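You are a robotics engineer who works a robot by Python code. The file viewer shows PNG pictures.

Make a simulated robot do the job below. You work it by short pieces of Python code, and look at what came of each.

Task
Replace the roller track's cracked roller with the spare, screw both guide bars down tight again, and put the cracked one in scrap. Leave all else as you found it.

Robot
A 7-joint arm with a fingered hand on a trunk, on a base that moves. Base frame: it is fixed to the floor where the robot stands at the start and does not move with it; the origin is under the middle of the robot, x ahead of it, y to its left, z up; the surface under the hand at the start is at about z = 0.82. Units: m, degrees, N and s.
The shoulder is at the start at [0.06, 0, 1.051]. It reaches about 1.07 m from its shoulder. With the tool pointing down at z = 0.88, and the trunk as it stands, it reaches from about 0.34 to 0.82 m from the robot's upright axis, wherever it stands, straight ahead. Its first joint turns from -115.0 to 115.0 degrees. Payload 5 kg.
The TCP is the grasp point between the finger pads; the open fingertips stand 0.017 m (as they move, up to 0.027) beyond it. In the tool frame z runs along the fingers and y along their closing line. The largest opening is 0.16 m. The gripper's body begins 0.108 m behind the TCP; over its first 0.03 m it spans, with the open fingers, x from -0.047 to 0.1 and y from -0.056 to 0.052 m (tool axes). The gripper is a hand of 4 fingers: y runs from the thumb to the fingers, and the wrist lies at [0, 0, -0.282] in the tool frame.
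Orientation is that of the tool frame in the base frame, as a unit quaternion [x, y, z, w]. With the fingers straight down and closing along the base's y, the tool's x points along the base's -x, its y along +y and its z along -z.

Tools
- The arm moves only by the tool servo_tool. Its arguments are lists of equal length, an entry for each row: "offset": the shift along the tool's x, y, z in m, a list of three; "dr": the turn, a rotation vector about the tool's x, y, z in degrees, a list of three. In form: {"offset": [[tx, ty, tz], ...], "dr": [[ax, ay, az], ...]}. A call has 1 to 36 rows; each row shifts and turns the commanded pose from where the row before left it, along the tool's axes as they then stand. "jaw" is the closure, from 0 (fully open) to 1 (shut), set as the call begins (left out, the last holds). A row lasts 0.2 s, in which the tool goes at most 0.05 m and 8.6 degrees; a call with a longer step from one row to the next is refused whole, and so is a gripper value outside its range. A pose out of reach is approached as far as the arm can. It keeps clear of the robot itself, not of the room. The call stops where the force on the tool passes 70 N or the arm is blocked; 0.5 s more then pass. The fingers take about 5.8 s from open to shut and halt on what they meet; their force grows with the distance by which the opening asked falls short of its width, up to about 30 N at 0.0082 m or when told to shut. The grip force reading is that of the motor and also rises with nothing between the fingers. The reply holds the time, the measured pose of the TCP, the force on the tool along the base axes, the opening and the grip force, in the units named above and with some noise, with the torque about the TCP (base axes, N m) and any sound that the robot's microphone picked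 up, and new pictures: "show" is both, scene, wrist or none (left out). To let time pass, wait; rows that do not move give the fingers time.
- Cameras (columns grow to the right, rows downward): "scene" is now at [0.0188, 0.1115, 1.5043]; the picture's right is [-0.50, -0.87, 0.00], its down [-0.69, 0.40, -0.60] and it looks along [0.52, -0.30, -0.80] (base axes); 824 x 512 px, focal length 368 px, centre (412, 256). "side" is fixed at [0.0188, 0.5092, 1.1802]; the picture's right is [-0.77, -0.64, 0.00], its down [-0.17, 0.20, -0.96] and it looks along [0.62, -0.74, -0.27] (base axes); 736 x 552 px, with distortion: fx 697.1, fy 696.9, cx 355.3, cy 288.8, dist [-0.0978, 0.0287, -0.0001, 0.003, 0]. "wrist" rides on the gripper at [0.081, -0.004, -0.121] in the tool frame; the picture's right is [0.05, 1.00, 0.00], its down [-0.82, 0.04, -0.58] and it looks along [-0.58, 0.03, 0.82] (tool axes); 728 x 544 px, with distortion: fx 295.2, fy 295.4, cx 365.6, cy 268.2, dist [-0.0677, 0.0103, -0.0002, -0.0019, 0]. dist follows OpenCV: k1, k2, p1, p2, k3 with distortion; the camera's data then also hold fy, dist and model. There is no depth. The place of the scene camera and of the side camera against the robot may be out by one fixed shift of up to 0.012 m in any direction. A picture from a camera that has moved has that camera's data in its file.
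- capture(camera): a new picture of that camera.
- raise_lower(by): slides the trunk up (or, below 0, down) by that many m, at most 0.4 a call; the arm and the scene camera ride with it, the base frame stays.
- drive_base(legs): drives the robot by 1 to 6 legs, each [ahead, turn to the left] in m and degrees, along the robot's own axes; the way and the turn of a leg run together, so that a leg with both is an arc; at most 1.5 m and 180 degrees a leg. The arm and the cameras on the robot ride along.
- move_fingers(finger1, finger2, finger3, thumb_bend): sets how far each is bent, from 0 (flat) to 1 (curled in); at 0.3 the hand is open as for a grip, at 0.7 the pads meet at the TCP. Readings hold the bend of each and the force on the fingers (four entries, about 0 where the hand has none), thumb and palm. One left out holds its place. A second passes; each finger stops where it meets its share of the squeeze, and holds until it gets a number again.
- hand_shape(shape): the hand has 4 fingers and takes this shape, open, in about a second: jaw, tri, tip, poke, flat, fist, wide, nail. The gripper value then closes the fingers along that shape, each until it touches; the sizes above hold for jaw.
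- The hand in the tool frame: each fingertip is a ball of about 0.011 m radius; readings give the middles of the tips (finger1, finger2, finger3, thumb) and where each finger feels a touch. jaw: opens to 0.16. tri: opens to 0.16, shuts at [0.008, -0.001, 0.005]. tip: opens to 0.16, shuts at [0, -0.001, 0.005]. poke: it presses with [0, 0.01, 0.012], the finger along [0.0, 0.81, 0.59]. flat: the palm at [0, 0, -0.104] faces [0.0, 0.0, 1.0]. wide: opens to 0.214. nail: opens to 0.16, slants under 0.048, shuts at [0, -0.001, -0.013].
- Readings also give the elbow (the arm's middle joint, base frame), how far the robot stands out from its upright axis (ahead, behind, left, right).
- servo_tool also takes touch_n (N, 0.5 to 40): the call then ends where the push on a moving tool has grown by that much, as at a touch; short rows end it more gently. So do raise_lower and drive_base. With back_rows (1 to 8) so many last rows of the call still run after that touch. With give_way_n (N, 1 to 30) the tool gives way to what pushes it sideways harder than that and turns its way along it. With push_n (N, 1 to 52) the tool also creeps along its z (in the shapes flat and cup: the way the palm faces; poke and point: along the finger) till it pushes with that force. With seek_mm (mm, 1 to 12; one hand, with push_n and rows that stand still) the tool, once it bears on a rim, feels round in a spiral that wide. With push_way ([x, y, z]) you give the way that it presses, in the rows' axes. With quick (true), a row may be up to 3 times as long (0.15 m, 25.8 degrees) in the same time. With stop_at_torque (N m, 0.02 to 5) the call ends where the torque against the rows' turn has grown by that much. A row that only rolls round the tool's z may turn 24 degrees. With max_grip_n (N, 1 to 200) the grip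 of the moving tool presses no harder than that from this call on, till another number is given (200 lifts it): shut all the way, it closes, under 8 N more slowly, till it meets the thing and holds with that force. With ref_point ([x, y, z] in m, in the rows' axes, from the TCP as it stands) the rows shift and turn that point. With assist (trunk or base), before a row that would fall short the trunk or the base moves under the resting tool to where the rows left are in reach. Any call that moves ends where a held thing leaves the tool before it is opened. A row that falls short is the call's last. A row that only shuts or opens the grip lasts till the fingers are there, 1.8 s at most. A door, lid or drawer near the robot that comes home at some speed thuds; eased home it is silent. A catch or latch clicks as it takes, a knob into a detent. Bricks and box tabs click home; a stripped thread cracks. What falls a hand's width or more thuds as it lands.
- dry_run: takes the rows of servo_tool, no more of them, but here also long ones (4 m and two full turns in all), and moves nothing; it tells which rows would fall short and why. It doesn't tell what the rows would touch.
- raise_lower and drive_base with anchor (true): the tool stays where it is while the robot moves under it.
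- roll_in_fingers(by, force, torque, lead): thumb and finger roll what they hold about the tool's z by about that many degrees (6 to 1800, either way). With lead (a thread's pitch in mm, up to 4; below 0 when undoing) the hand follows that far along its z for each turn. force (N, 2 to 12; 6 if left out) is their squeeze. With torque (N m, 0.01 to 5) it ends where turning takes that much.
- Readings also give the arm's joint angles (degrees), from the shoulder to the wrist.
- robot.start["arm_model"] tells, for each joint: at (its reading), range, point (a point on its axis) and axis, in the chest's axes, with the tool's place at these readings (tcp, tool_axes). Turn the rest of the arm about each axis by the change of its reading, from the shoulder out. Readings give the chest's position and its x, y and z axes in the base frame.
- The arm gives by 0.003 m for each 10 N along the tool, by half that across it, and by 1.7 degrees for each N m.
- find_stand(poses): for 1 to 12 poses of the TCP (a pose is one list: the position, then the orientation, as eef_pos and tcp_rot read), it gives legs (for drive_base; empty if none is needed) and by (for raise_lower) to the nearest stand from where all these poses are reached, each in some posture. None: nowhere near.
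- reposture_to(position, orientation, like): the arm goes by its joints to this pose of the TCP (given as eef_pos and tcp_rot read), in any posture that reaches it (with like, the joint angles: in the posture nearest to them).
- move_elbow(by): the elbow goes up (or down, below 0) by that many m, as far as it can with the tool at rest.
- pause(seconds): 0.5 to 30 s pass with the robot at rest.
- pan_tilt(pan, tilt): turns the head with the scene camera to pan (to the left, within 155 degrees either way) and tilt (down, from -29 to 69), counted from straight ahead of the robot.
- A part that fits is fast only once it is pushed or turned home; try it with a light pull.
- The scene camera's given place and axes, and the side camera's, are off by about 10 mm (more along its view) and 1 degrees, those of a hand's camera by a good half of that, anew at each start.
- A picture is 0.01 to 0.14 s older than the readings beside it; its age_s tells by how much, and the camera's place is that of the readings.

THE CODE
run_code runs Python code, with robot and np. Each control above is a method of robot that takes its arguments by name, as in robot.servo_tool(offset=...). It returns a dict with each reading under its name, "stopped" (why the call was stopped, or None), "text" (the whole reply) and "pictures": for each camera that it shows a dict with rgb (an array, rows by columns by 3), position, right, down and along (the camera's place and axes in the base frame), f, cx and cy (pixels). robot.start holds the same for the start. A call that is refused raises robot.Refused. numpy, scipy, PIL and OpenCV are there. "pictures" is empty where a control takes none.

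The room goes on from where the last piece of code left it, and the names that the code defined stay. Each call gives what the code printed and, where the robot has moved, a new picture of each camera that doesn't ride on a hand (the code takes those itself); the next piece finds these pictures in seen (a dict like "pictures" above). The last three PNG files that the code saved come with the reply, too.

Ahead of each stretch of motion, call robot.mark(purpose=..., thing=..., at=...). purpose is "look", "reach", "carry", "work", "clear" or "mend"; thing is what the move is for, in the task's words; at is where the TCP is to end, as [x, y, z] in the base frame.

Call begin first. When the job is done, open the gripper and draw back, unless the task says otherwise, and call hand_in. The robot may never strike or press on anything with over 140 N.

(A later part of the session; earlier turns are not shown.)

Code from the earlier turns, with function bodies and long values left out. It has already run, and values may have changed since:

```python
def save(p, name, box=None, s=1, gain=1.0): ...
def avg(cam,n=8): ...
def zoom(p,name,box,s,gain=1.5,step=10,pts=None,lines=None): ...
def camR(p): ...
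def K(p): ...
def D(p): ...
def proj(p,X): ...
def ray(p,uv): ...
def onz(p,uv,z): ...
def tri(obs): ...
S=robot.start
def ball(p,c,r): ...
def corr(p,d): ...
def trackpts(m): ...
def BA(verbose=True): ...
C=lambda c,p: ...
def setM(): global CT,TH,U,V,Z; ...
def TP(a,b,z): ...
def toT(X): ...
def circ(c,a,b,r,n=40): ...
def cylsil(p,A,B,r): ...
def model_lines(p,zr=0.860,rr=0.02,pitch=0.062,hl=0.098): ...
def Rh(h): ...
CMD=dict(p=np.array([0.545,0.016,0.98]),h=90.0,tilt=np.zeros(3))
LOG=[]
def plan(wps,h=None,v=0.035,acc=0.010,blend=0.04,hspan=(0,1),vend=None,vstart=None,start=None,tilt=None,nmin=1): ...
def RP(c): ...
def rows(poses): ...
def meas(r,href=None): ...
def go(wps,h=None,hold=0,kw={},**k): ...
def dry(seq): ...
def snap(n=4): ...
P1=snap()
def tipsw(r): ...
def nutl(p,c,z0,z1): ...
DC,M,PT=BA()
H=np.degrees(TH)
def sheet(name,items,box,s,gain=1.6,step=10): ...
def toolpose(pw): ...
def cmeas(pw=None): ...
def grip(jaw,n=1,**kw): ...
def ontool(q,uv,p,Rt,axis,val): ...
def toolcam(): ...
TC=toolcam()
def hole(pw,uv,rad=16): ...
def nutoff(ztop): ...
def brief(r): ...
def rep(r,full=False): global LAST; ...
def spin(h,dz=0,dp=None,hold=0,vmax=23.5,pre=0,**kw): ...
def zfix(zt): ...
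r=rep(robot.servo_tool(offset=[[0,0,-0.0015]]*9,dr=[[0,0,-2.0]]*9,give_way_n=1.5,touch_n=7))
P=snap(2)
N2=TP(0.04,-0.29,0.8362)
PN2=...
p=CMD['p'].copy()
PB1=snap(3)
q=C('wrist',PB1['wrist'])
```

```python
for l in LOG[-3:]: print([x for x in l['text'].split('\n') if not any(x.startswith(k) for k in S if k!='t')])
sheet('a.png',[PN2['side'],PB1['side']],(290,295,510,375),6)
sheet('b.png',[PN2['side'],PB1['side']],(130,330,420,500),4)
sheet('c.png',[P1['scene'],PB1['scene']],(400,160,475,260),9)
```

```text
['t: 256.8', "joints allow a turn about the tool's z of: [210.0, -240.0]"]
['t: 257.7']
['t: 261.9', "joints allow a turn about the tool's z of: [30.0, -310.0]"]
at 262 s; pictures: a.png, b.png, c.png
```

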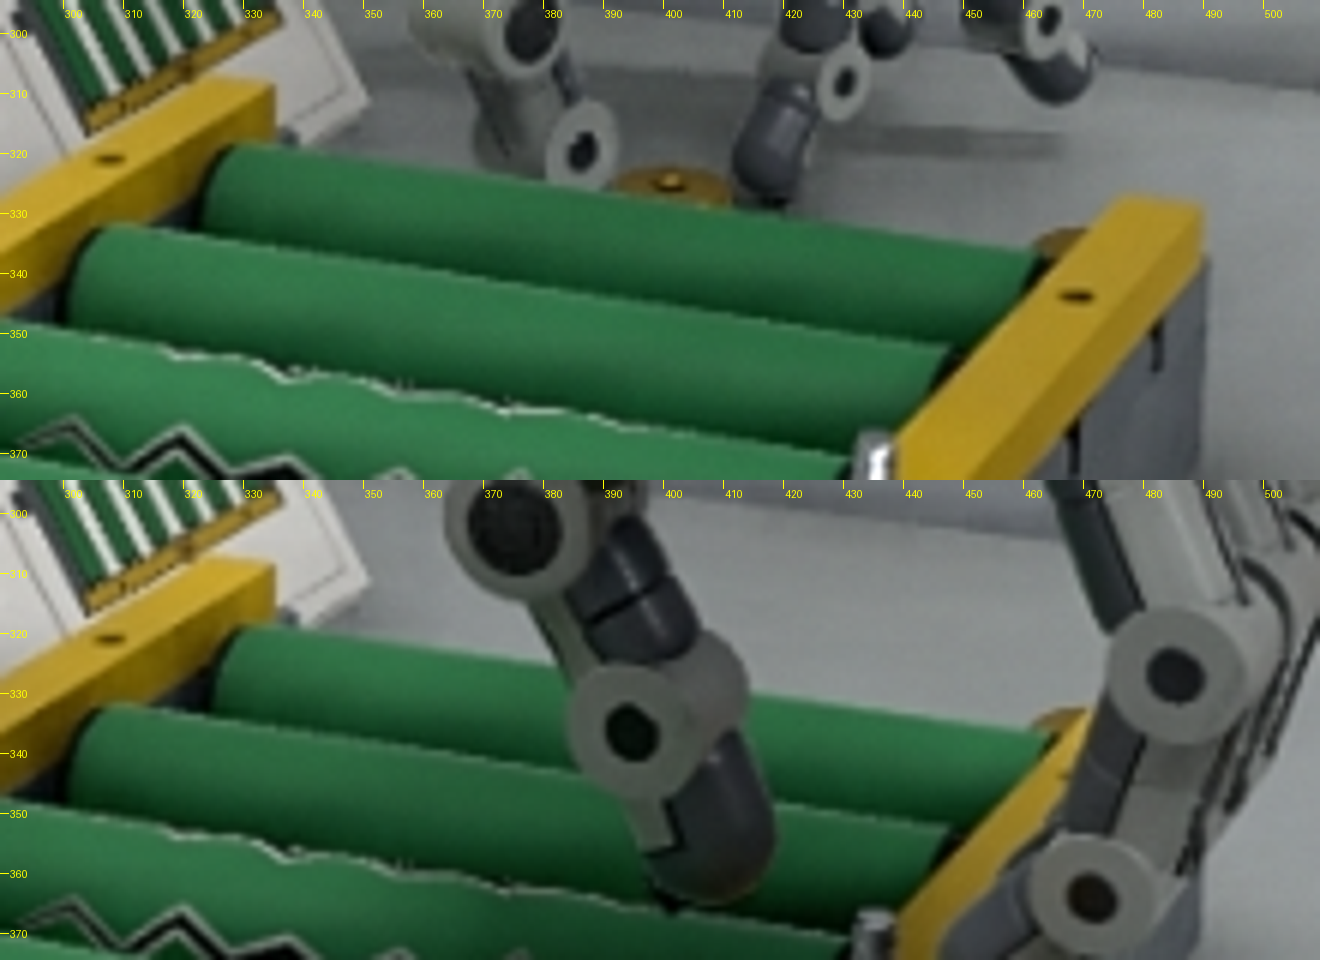

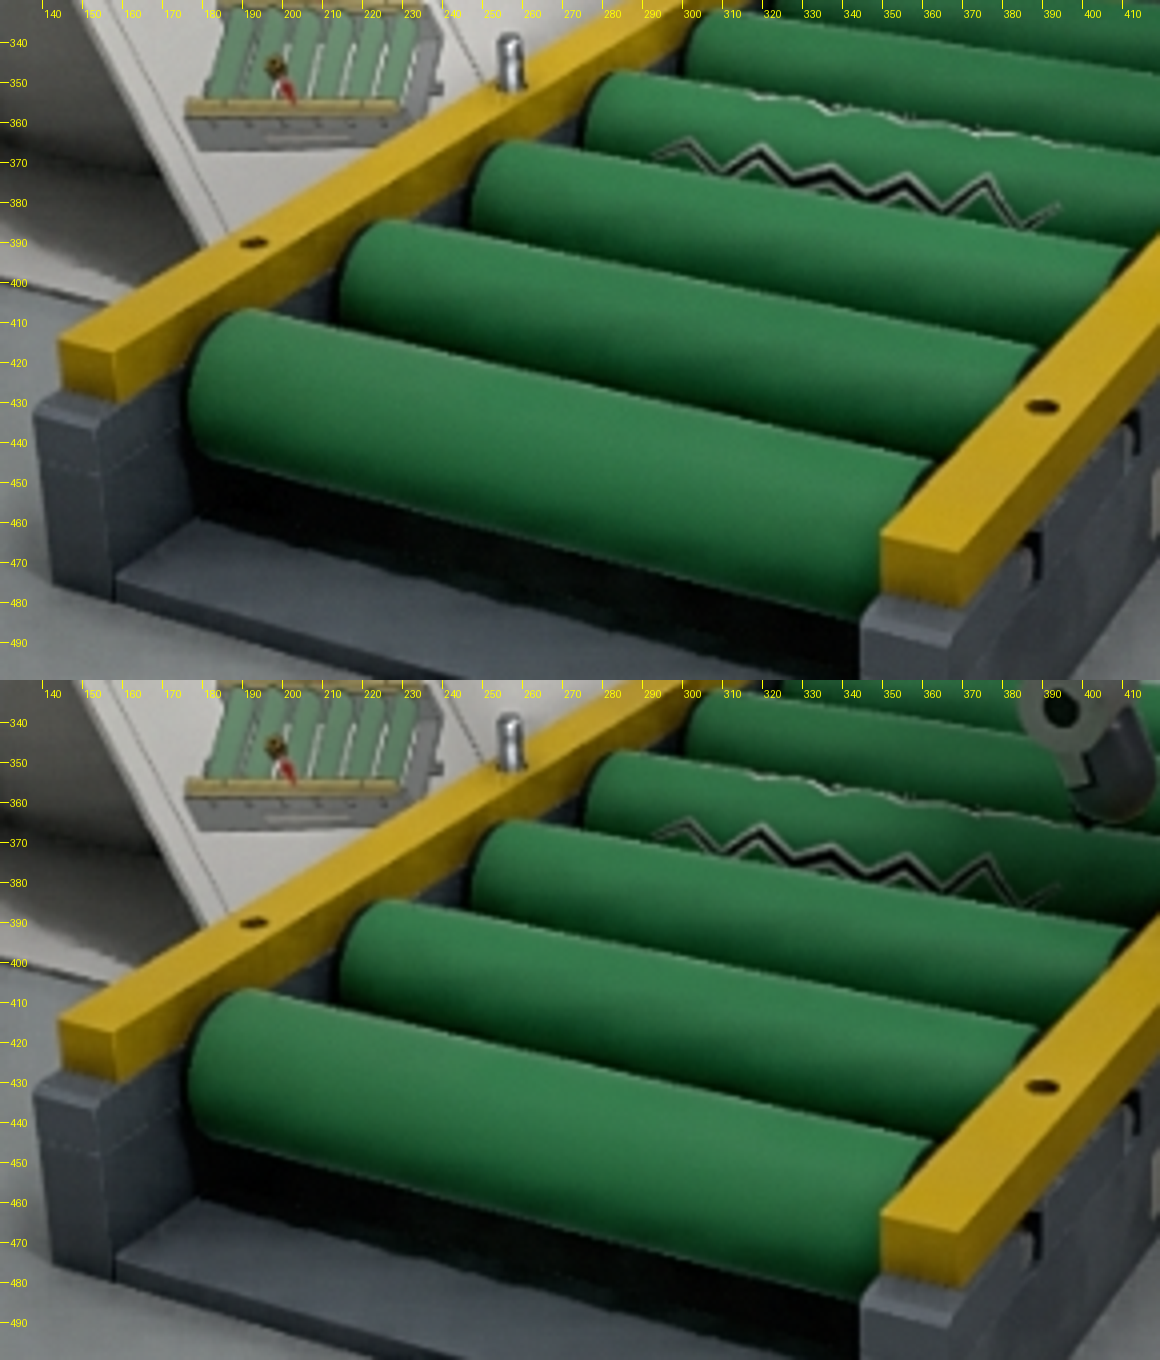

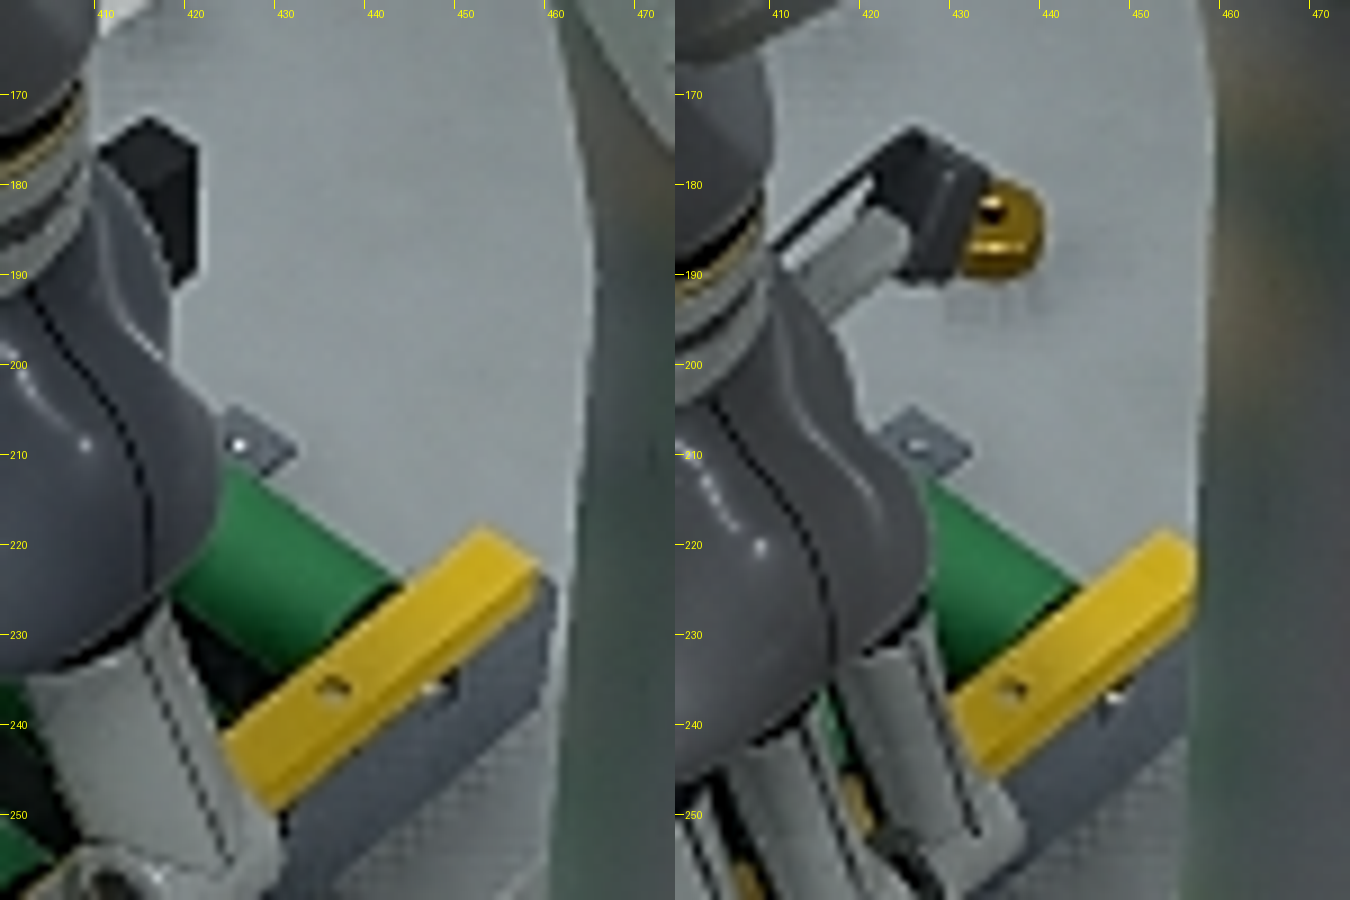

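```python
class Halt(Exception): pass
def go(wps,h=None,hold=0,kw={},pre=0,**k):
    sv={x:k.pop(x) for x in ['jaw','touch_n','max_grip_n'] if x in k}; sv.update(kw); ok=k.pop('ok',False)
    poses=plan(wps,h,**k); off,dr=rows(poses); off=[[0,0,0]]*pre+off+[[0,0,0]]*hold; dr=[[0,0,0]]*pre+dr+[[0,0,0]]*hold
    assert len(off)<=36,len(off)
    r=robot.servo_tool(offset=off,dr=dr,**sv)
    if r['stopped']:
        if 'measured one' in r['stopped']: CMD.update(meas(r))
        else:
            p=np.array(r['eef_pos']); best=None
            for a,b in zip(poses[:-1],poses[1:]):
                d=b['p']-a['p']; t=np.clip((p-a['p'])@d/max(d@d,1e-12),0,1); e=np.linalg.norm(a['p']+t*d-p)
                if best is None or e<best[0]: best=(e,dict(p=a['p']+t*d,h=a['h']+t*(b['h']-a['h']),tilt=a['tilt']+t*(b['tilt']-a['tilt'])))
            CMD.update(best[1])
    else: CMD.update(poses[-1])
    rep(r)
    if r['stopped'] and not ok: raise Halt(r['stopped'])
    return r
zt=0.5*(LAST['eef_pos'][2]+cmeas(PB1['wrist'])['p'][2])-0.8814
a=onz(TC,(363.8,222.0),zt); b=onz(TC,(354.2,359.0),zt); print(zt,a,b,np.degrees(np.arctan2(*(a-b)[[1,0]])),cmeas(PB1['wrist']))
CMD['tilt']=np.array([-0.25,-0.25,0])
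go([CMD['p']+Rh(CMD['h']).apply([a[0],a[1],0])*0.9-(zt-0.002)*Z],tilt=[0,0,0],v=0.005,acc=0.003,touch_n=4)
PB2=snap(3)
zoom(PB2['wrist'],'b.png',(280,160,460,420),4,1.5,10,pts=proj(TC,[[0,0,0.002],[-0.124,0,0.002]]))
zoom(PB2['side'],'a.png',(380,335,500,420),8)
```

```text
0.03165431707229782 [-0.0014 -0.0001  0.0317] [-0.1272 -0.0011  0.0317] 0.44343361525988156 {'p': array([ 0.3944, -0.0753,  0.9129]), 'h': np.float64(-164.92024774633597), 'tilt': array([-0.4162, -0.3163, -0.0008])}
t 264.0 None T [-0.1111  0.001   0.8843] h -165 tilt [ 0.2 -0.1] F [0.0, 0.1, -0.8] Mz 0.04 gap 0.0408 touch [] []
at 264 s; pictures: scene, side, b.png, a.png
```

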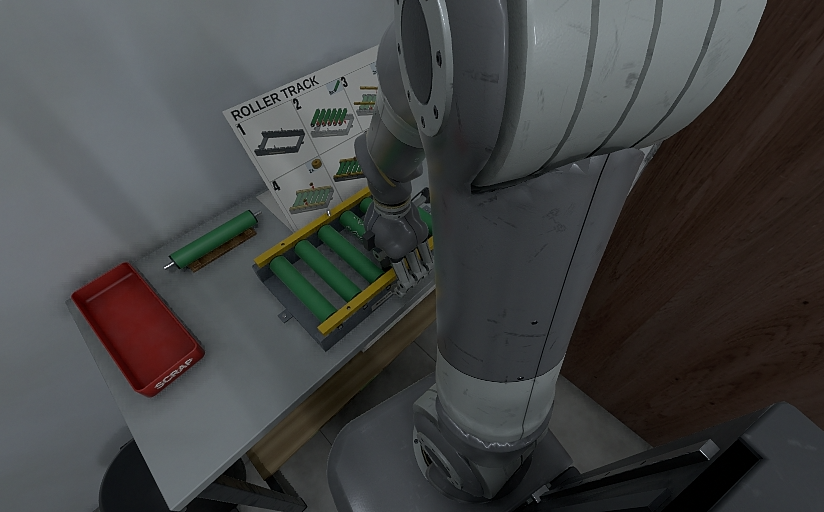

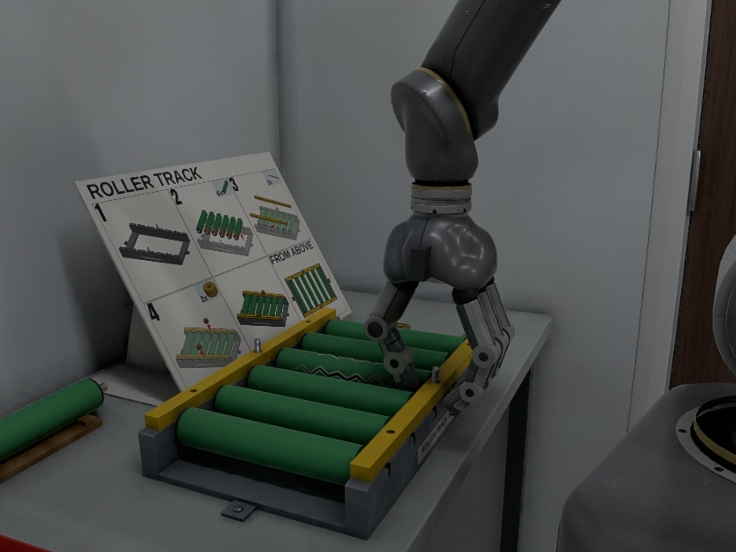

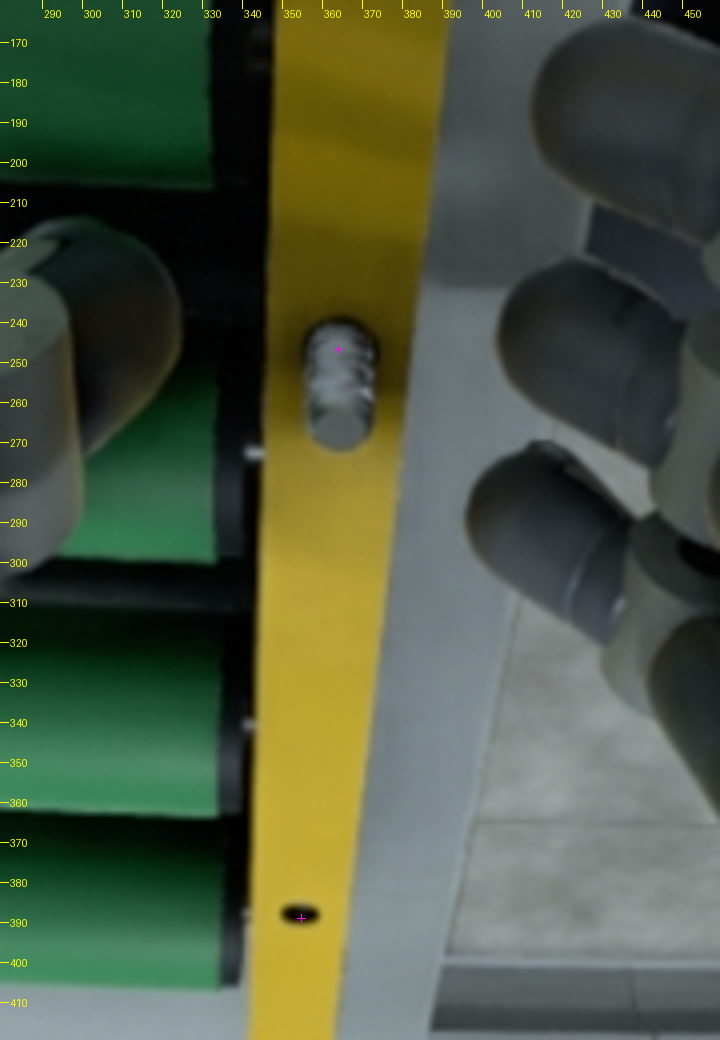

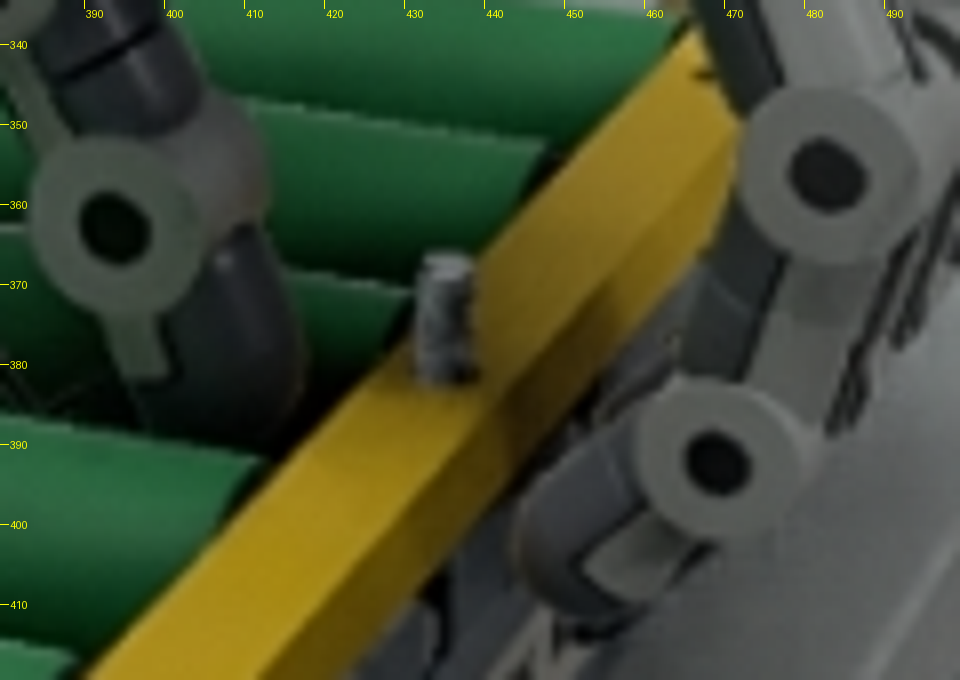

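```python
VERB=True
rep(robot.servo_tool(offset=[[0,0,0.001]]+[[0,0,0]]*4,dr=[[0,0,0]]*5,jaw=0.96,max_grip_n=25)); CMD['p']=CMD['p']-0.001*Z
PB3=snap(4); RB3=LAST; CB3=dict(CMD)
assert not LAST['stopped'] and LAST['grasp_force']>15
BARN=TP(-0.01,0.335,0.8365)
robot.mark(purpose='carry',thing='near guide bar',at=BARN.tolist())
r=rep(robot.servo_tool(offset=[[0,0,-0.002]]*18,dr=[[0,0,0]]*18,give_way_n=2.5,touch_n=12))
CMD.update(meas(r))
PB4=snap(4); RB4=LAST
sheet('b.png',[PB3['wrist'],PB4['wrist']],(280,160,460,450),3.5)
zoom(PB4['side'],'a.png',(320,280,520,500),5)
```

```text
t 265.4 stop None pos [ 0.3934 -0.0718  0.8821] T [-0.1118  0.0019  0.8821] h -165.30 tilt [ 0.18 -0.14  0.  ] err mm [-1.8 -0.2 -3.2]
  F [-0.5, 1.1, -0.7] M [-0.04, -0.01, -0.02] gap 0.0161 grip 24.7 ff [7.4, 6.6, 7.3, 0.1, 21.0, 0.1] j [-11.0, 2.5, -23.8, 136.9, -10.4, 47.4, 138.7]
  tips [[0.0302, 0.0169, 0.0057], [-0.0004, 0.0159, 0.0061], [-0.0301, 0.0156, 0.0062], [-0.0002, -0.0192, 0.0029]]
   {'mean force': [-0.08, -0.24, 0.27], 'touch': [[0.0296, 0.0079, 0.0062], [0.0001, 0.0084, 0.0047], [-0.0293, 0.0079, 0.0041], [-0.001, -0.0097, 0.0026]], "joints allow a turn about the tool's z of": [30.0, -310.0]}
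t 269.3 stop None pos [ 0.395  -0.0719  0.9189] T [-0.1103  0.0014  0.9189] h -165.30 tilt [ 0.27 -0.21  0.  ] err mm [-0.2 -0.3 34.6]
  F [-0.1, 0.7, -1.3] M [0.01, 0.01, -0.02] gap 0.0161 grip 25.3 ff [7.7, 6.4, 7.4, 0.0, 21.5, 0.1] j [-11.2, -2.1, -23.3, 134.8, -15.3, 54.8, 139.1]
  tips [[0.0302, 0.0169, 0.0057], [-0.0004, 0.0159, 0.0061], [-0.0301, 0.0156, 0.0062], [-0.0002, -0.0192, 0.0029]]
   {'touch': [[0.0304, 0.0075, 0.0056], [-0.0002, 0.0079, 0.0044], [-0.0301, 0.0075, 0.0049], [0.0002, -0.0102, 0.003]], "joints allow a turn about the tool's z of": [30.0, -310.0]}
at 269 s; pictures: scene, side, b.png, a.png
```

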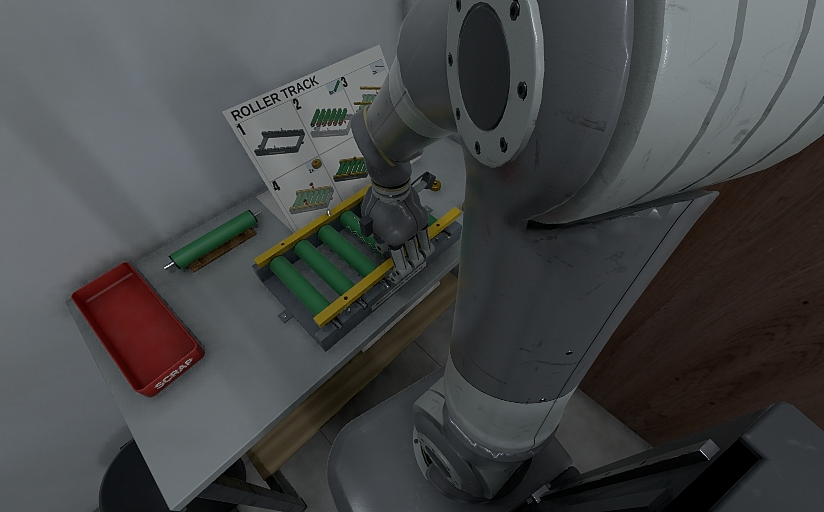

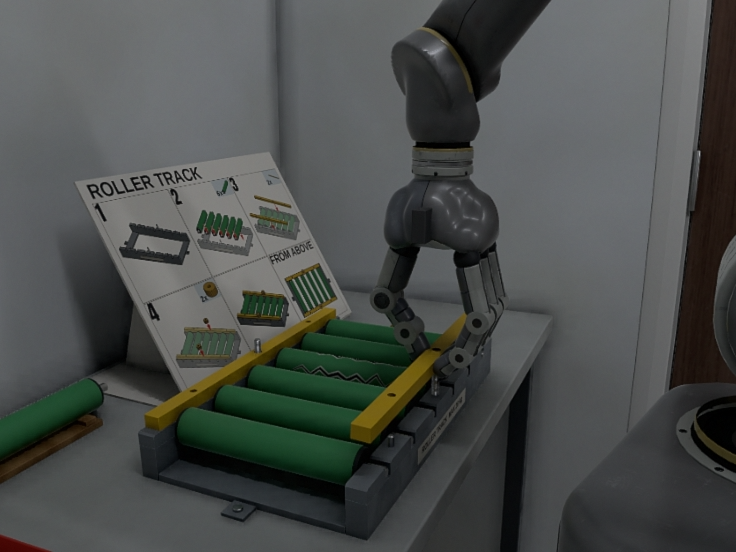

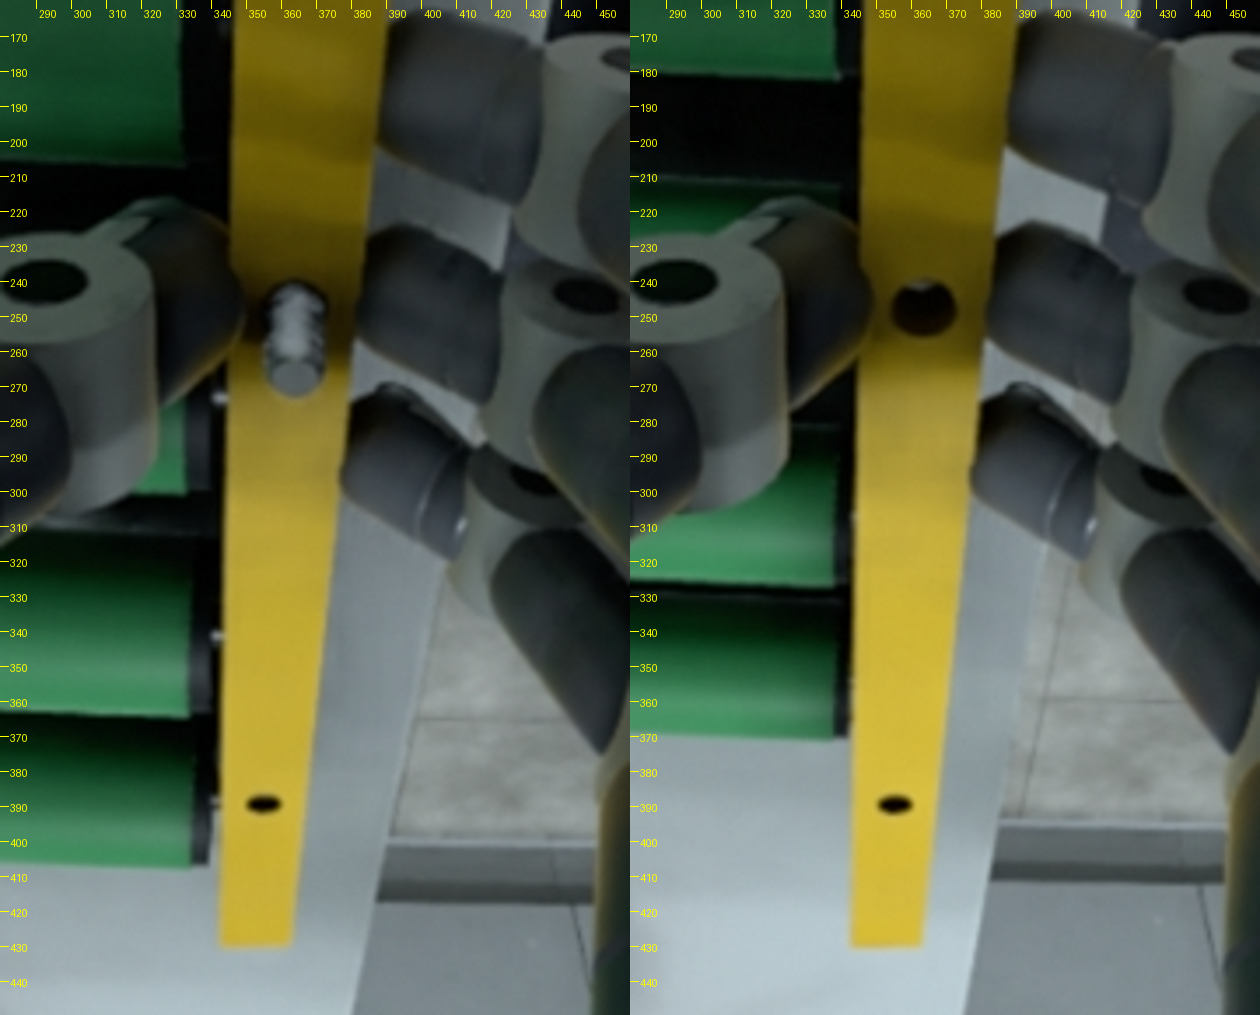

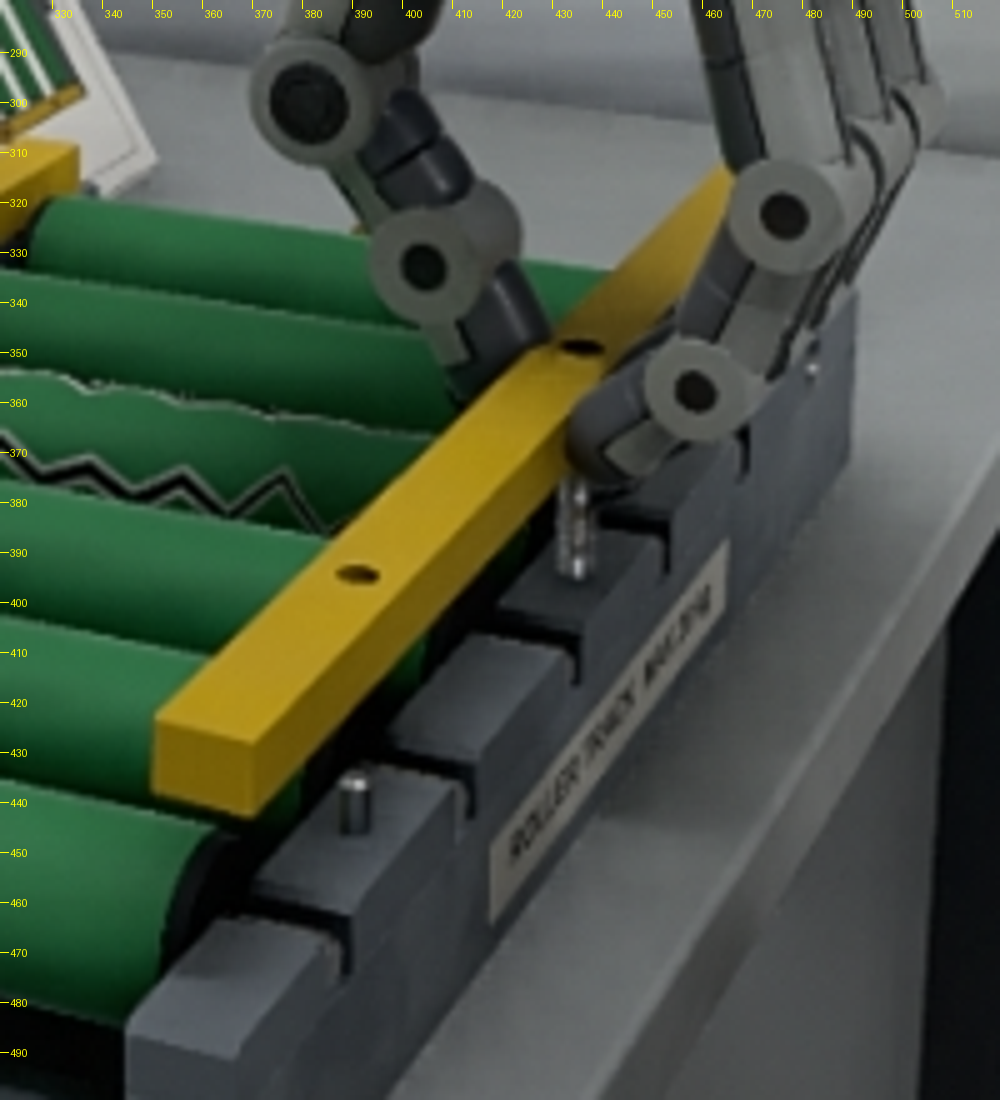

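```python
VERB=False
p=CMD['p'].copy()
go([[p[0],p[1],0.95],[BARN[0],BARN[1],0.95],BARN+0.006*Z],H-90,tilt=[0,0,0],v=0.03,acc=0.005,blend=[0.02,0.035],hspan=(0.06,0.82))
PC1=snap(2)
go([BARN-0.005*Z],v=0.0012,touch_n=2,ok=True)
PC2=snap(2)
zoom(PC2['wrist'],'a.png',(0,0,728,544),1.6,1.5,40)
```

```text
t 274.1 None T [-0.0103  0.3344  0.8411] h -75 tilt [-0.   0.3] F [-0.2, 0.1, -0.7] Mz 0.02 gap 0.0161 touch [[0.0301, 0.0072, 0.006], [-0.0002, 0.0081, 0.0047], [-0.0298, 0.0078, 0.0049], [0.0002, -0.0102, 0.0023]] []
t 275.5 stopped in row 5: the force on the tool changed by as much as was asked; the commanded pose now lies on the row's line, as far along as the tool got T [-0.0105  0.3332  0.8384] h -75 tilt [-0.   0.2] F [-0.9, 0.6, 0.4] Mz -0.01 gap 0.0162 touch [[0.0315, 0.0095, 0.0068], [0.0006, 0.0085, 0.0051], [-0.0299, 0.0086, 0.0054], [-0.0006, -0.0104, 0.0031]] []
at 276 s; pictures: scene, side, a.png
```

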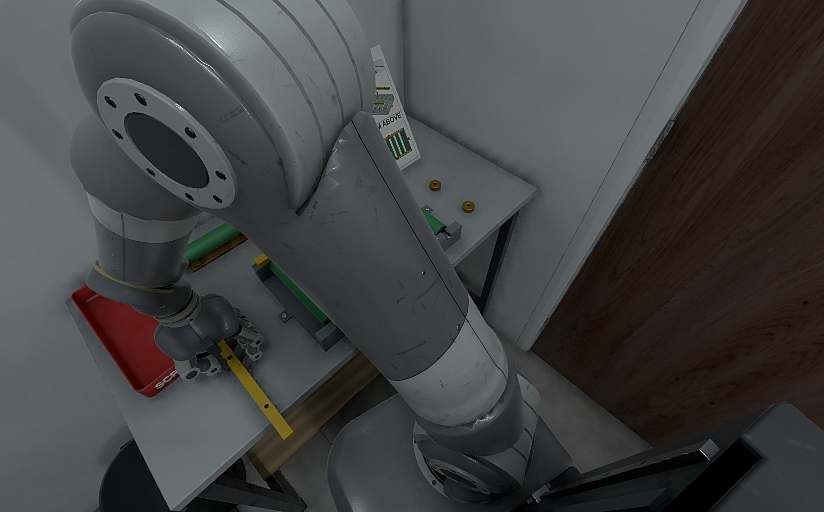

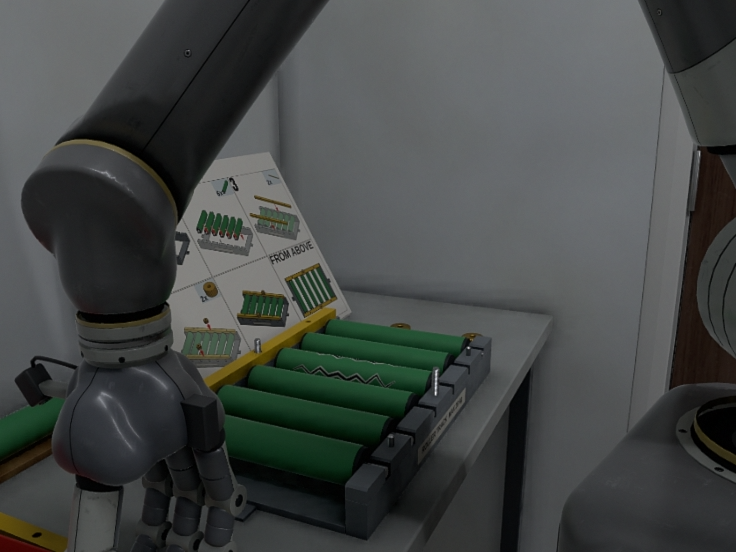

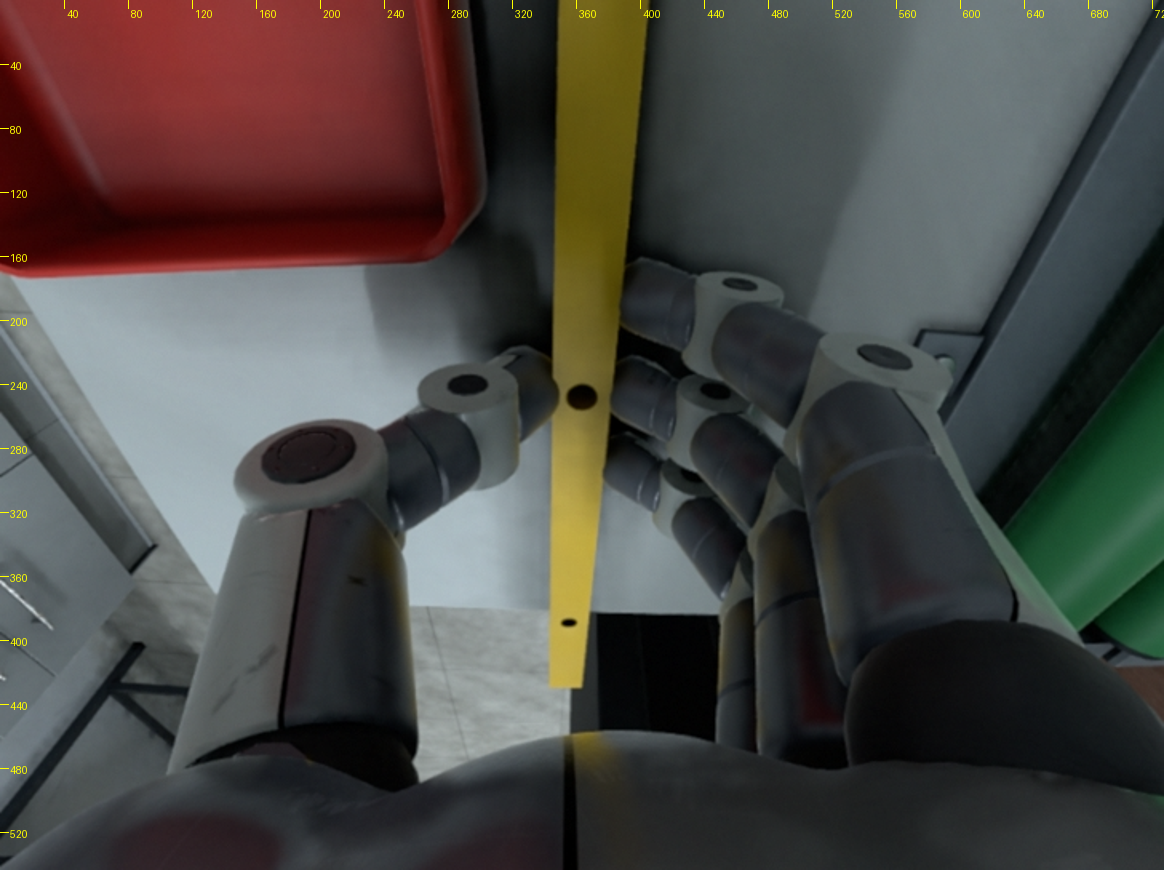

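```python
robot.mark(purpose='clear',thing='near guide bar',at=(BARN+0.1*Z).tolist())
grip(0.79)
PC3=snap(3); BARNPOSE=cmeas(PC3['wrist']); RC3=LAST
robot.mark(purpose='reach',thing='far guide bar',at=TP(M[4],0,0.883).tolist())
p=CMD['p'].copy()
go([[p[0],p[1],0.955],TP(M[4],0.001,0.955),TP(M[4],0.001,0.915)],H,v=0.03,acc=0.007,blend=[0.04,0.025],hspan=(0.15,0.88),jaw=0.76)
PD1=snap(3)
zoom(PC3['wrist'],'a.png',(280,160,460,450),3)
zoom(PD1['wrist'],'b.png',(280,160,460,420),5,1.5,10,pts=proj(TC,[[0,0,LAST['eef_pos'][2]-0.8814],[-0.124,0,LAST['eef_pos'][2]-0.8814]]))
```

```text
t 276.7 None T [-0.0107  0.3343  0.8386] h -75 tilt [-0.   0.2] F [-0.16, 0.18, 0.65] Mz -0.02 gap 0.0366 touch [[0.0352, 0.0261, 0.0176]] []
t 281.4 None T [0.109  0.0006 0.9141] h 15 tilt [-0.3  0.2] F [0.4, 0.6, 0.0] Mz -0.02 gap 0.0394 touch [] []
at 281 s; pictures: scene, side, a.png, b.png
```

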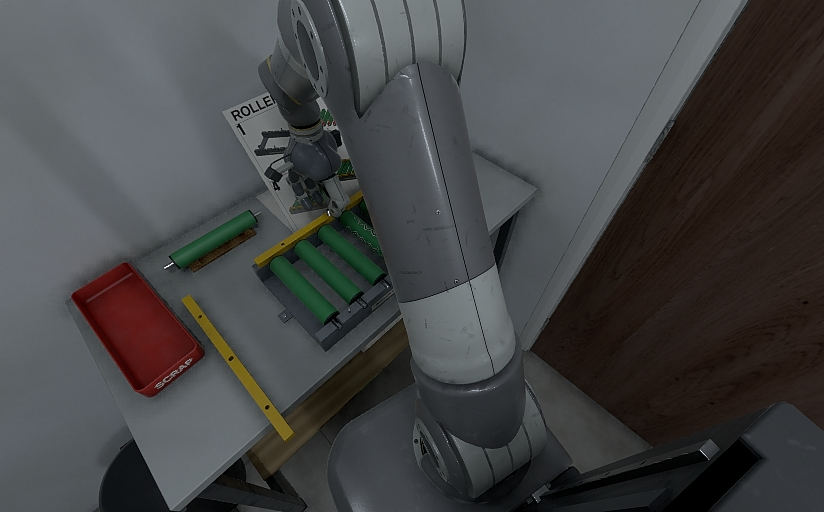

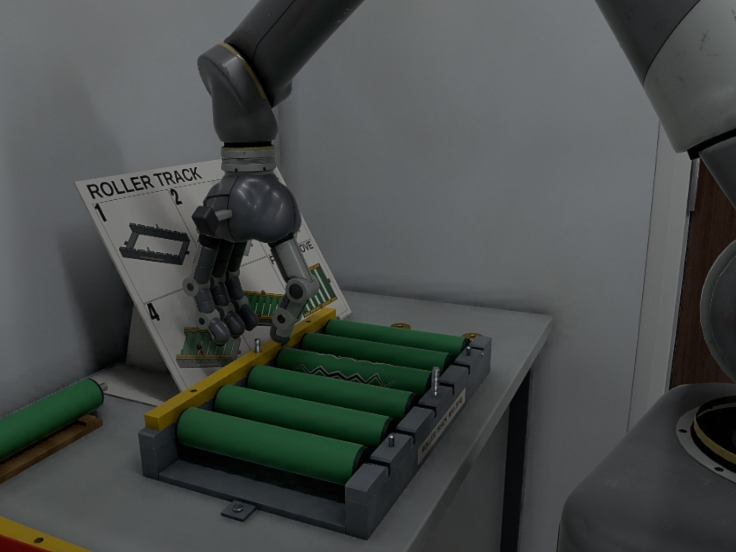

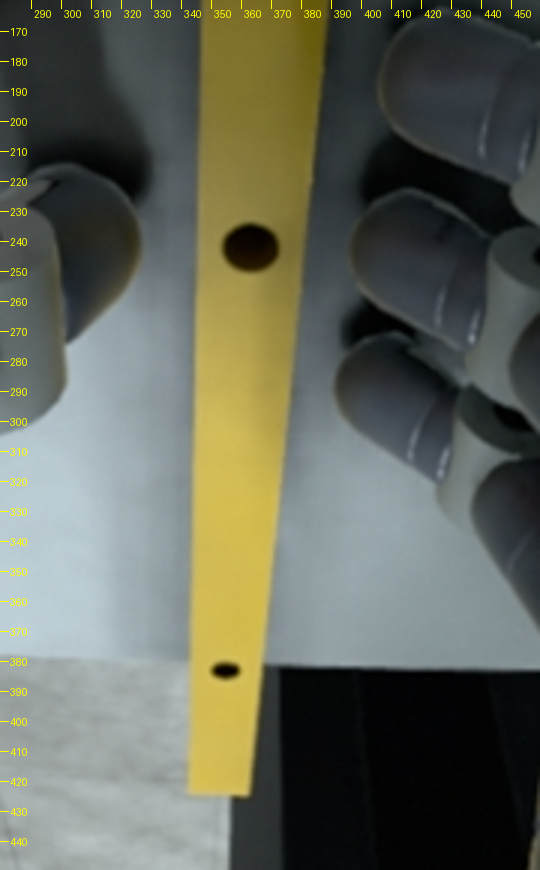

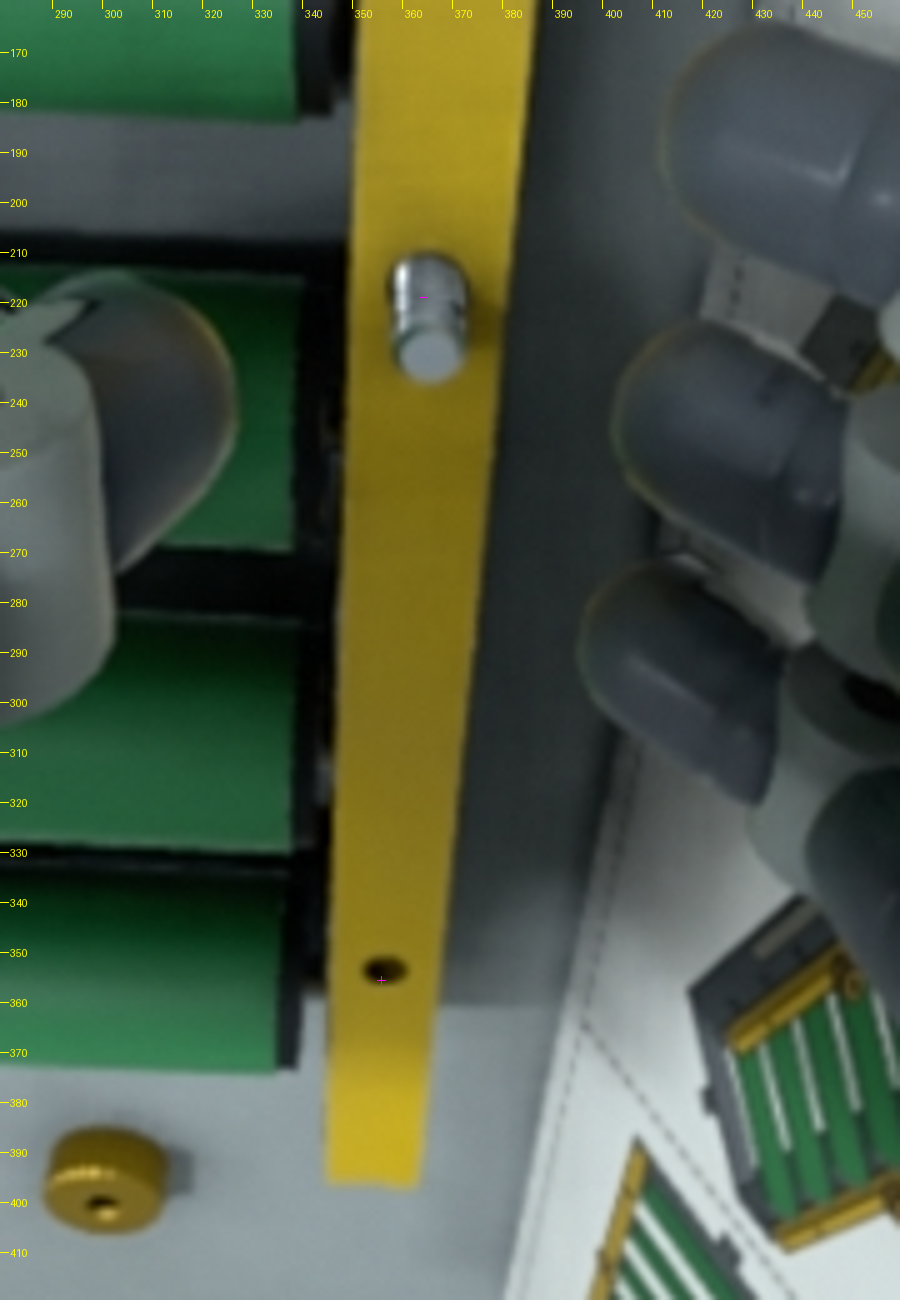

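```python
zt=0.5*(LAST['eef_pos'][2]+cmeas(PD1['wrist'])['p'][2])-0.8814
a=onz(TC,(365.3,217.2),zt); b=onz(TC,(356.6,353.5),zt); print(zt,a,b,np.degrees(np.arctan2(*(a-b)[[1,0]])))
go([CMD['p']+Rh(CMD['h']).apply([a[0],a[1],0])*0.9-(zt-0.0018)*Z],v=0.005,acc=0.003,touch_n=4)
PD2=snap(3)
rep(robot.servo_tool(offset=[[0,0,0]]*1,dr=[[0,0,0]]*1,jaw=0.96,max_grip_n=25))
PD3=snap(4); RD3=LAST; CD3=dict(CMD)
assert not LAST['stopped'] and LAST['grasp_force']>15 and 0.014<LAST['finger_gap']<0.019 and LAST['eef_pos'][2]<0.8855
BARF=TP(-0.01,0.27,0.838)
robot.mark(purpose='carry',thing='far guide bar',at=BARF.tolist())
r=rep(robot.servo_tool(offset=[[0,0,-0.0024]]*15,dr=[[0,0,0]]*15,give_way_n=2.5,touch_n=12))
CMD.update(meas(r))
PD4=snap(4); RD4=LAST
sheet('b.png',[PD3['wrist'],PD4['wrist']],(280,160,460,450),3.5)
zoom(PD4['side'],'a.png',(130,260,350,460),5)
```

```text
0.03324466769777856 [0.0009 0.0006 0.0332] [-0.122   0.0006  0.0332] -0.014504830902058192
t 283.5 None T [0.1102 0.0012 0.8846] h 15 tilt [-0.3  0.2] F [-0.2, -0.7, 0.3] Mz -0.02 gap 0.0394 touch [] []
t 284.9 None T [0.1104 0.0007 0.8842] h 15 tilt [-0.3  0.2] F [0.56, 0.23, -0.1] Mz -0.01 gap 0.0153 touch [[0.0304, 0.0084, 0.006], [0.0003, 0.0086, 0.0057], [-0.0299, 0.0078, 0.0066], [-0.0011, -0.0091, 0.0028]] []
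t 288.2 None T [0.1109 0.0015 0.9208] h 15 tilt [-0.3  0. ] F [0.4, 0.1, 0.9] Mz -0.02 gap 0.0153 touch [[0.0298, 0.0083, 0.006], [-0.0003, 0.008, 0.0059], [-0.03, 0.0076, 0.0059], [-0.0002, -0.0088, 0.0034]] []
at 288 s; pictures: scene, side, b.png, a.png
```

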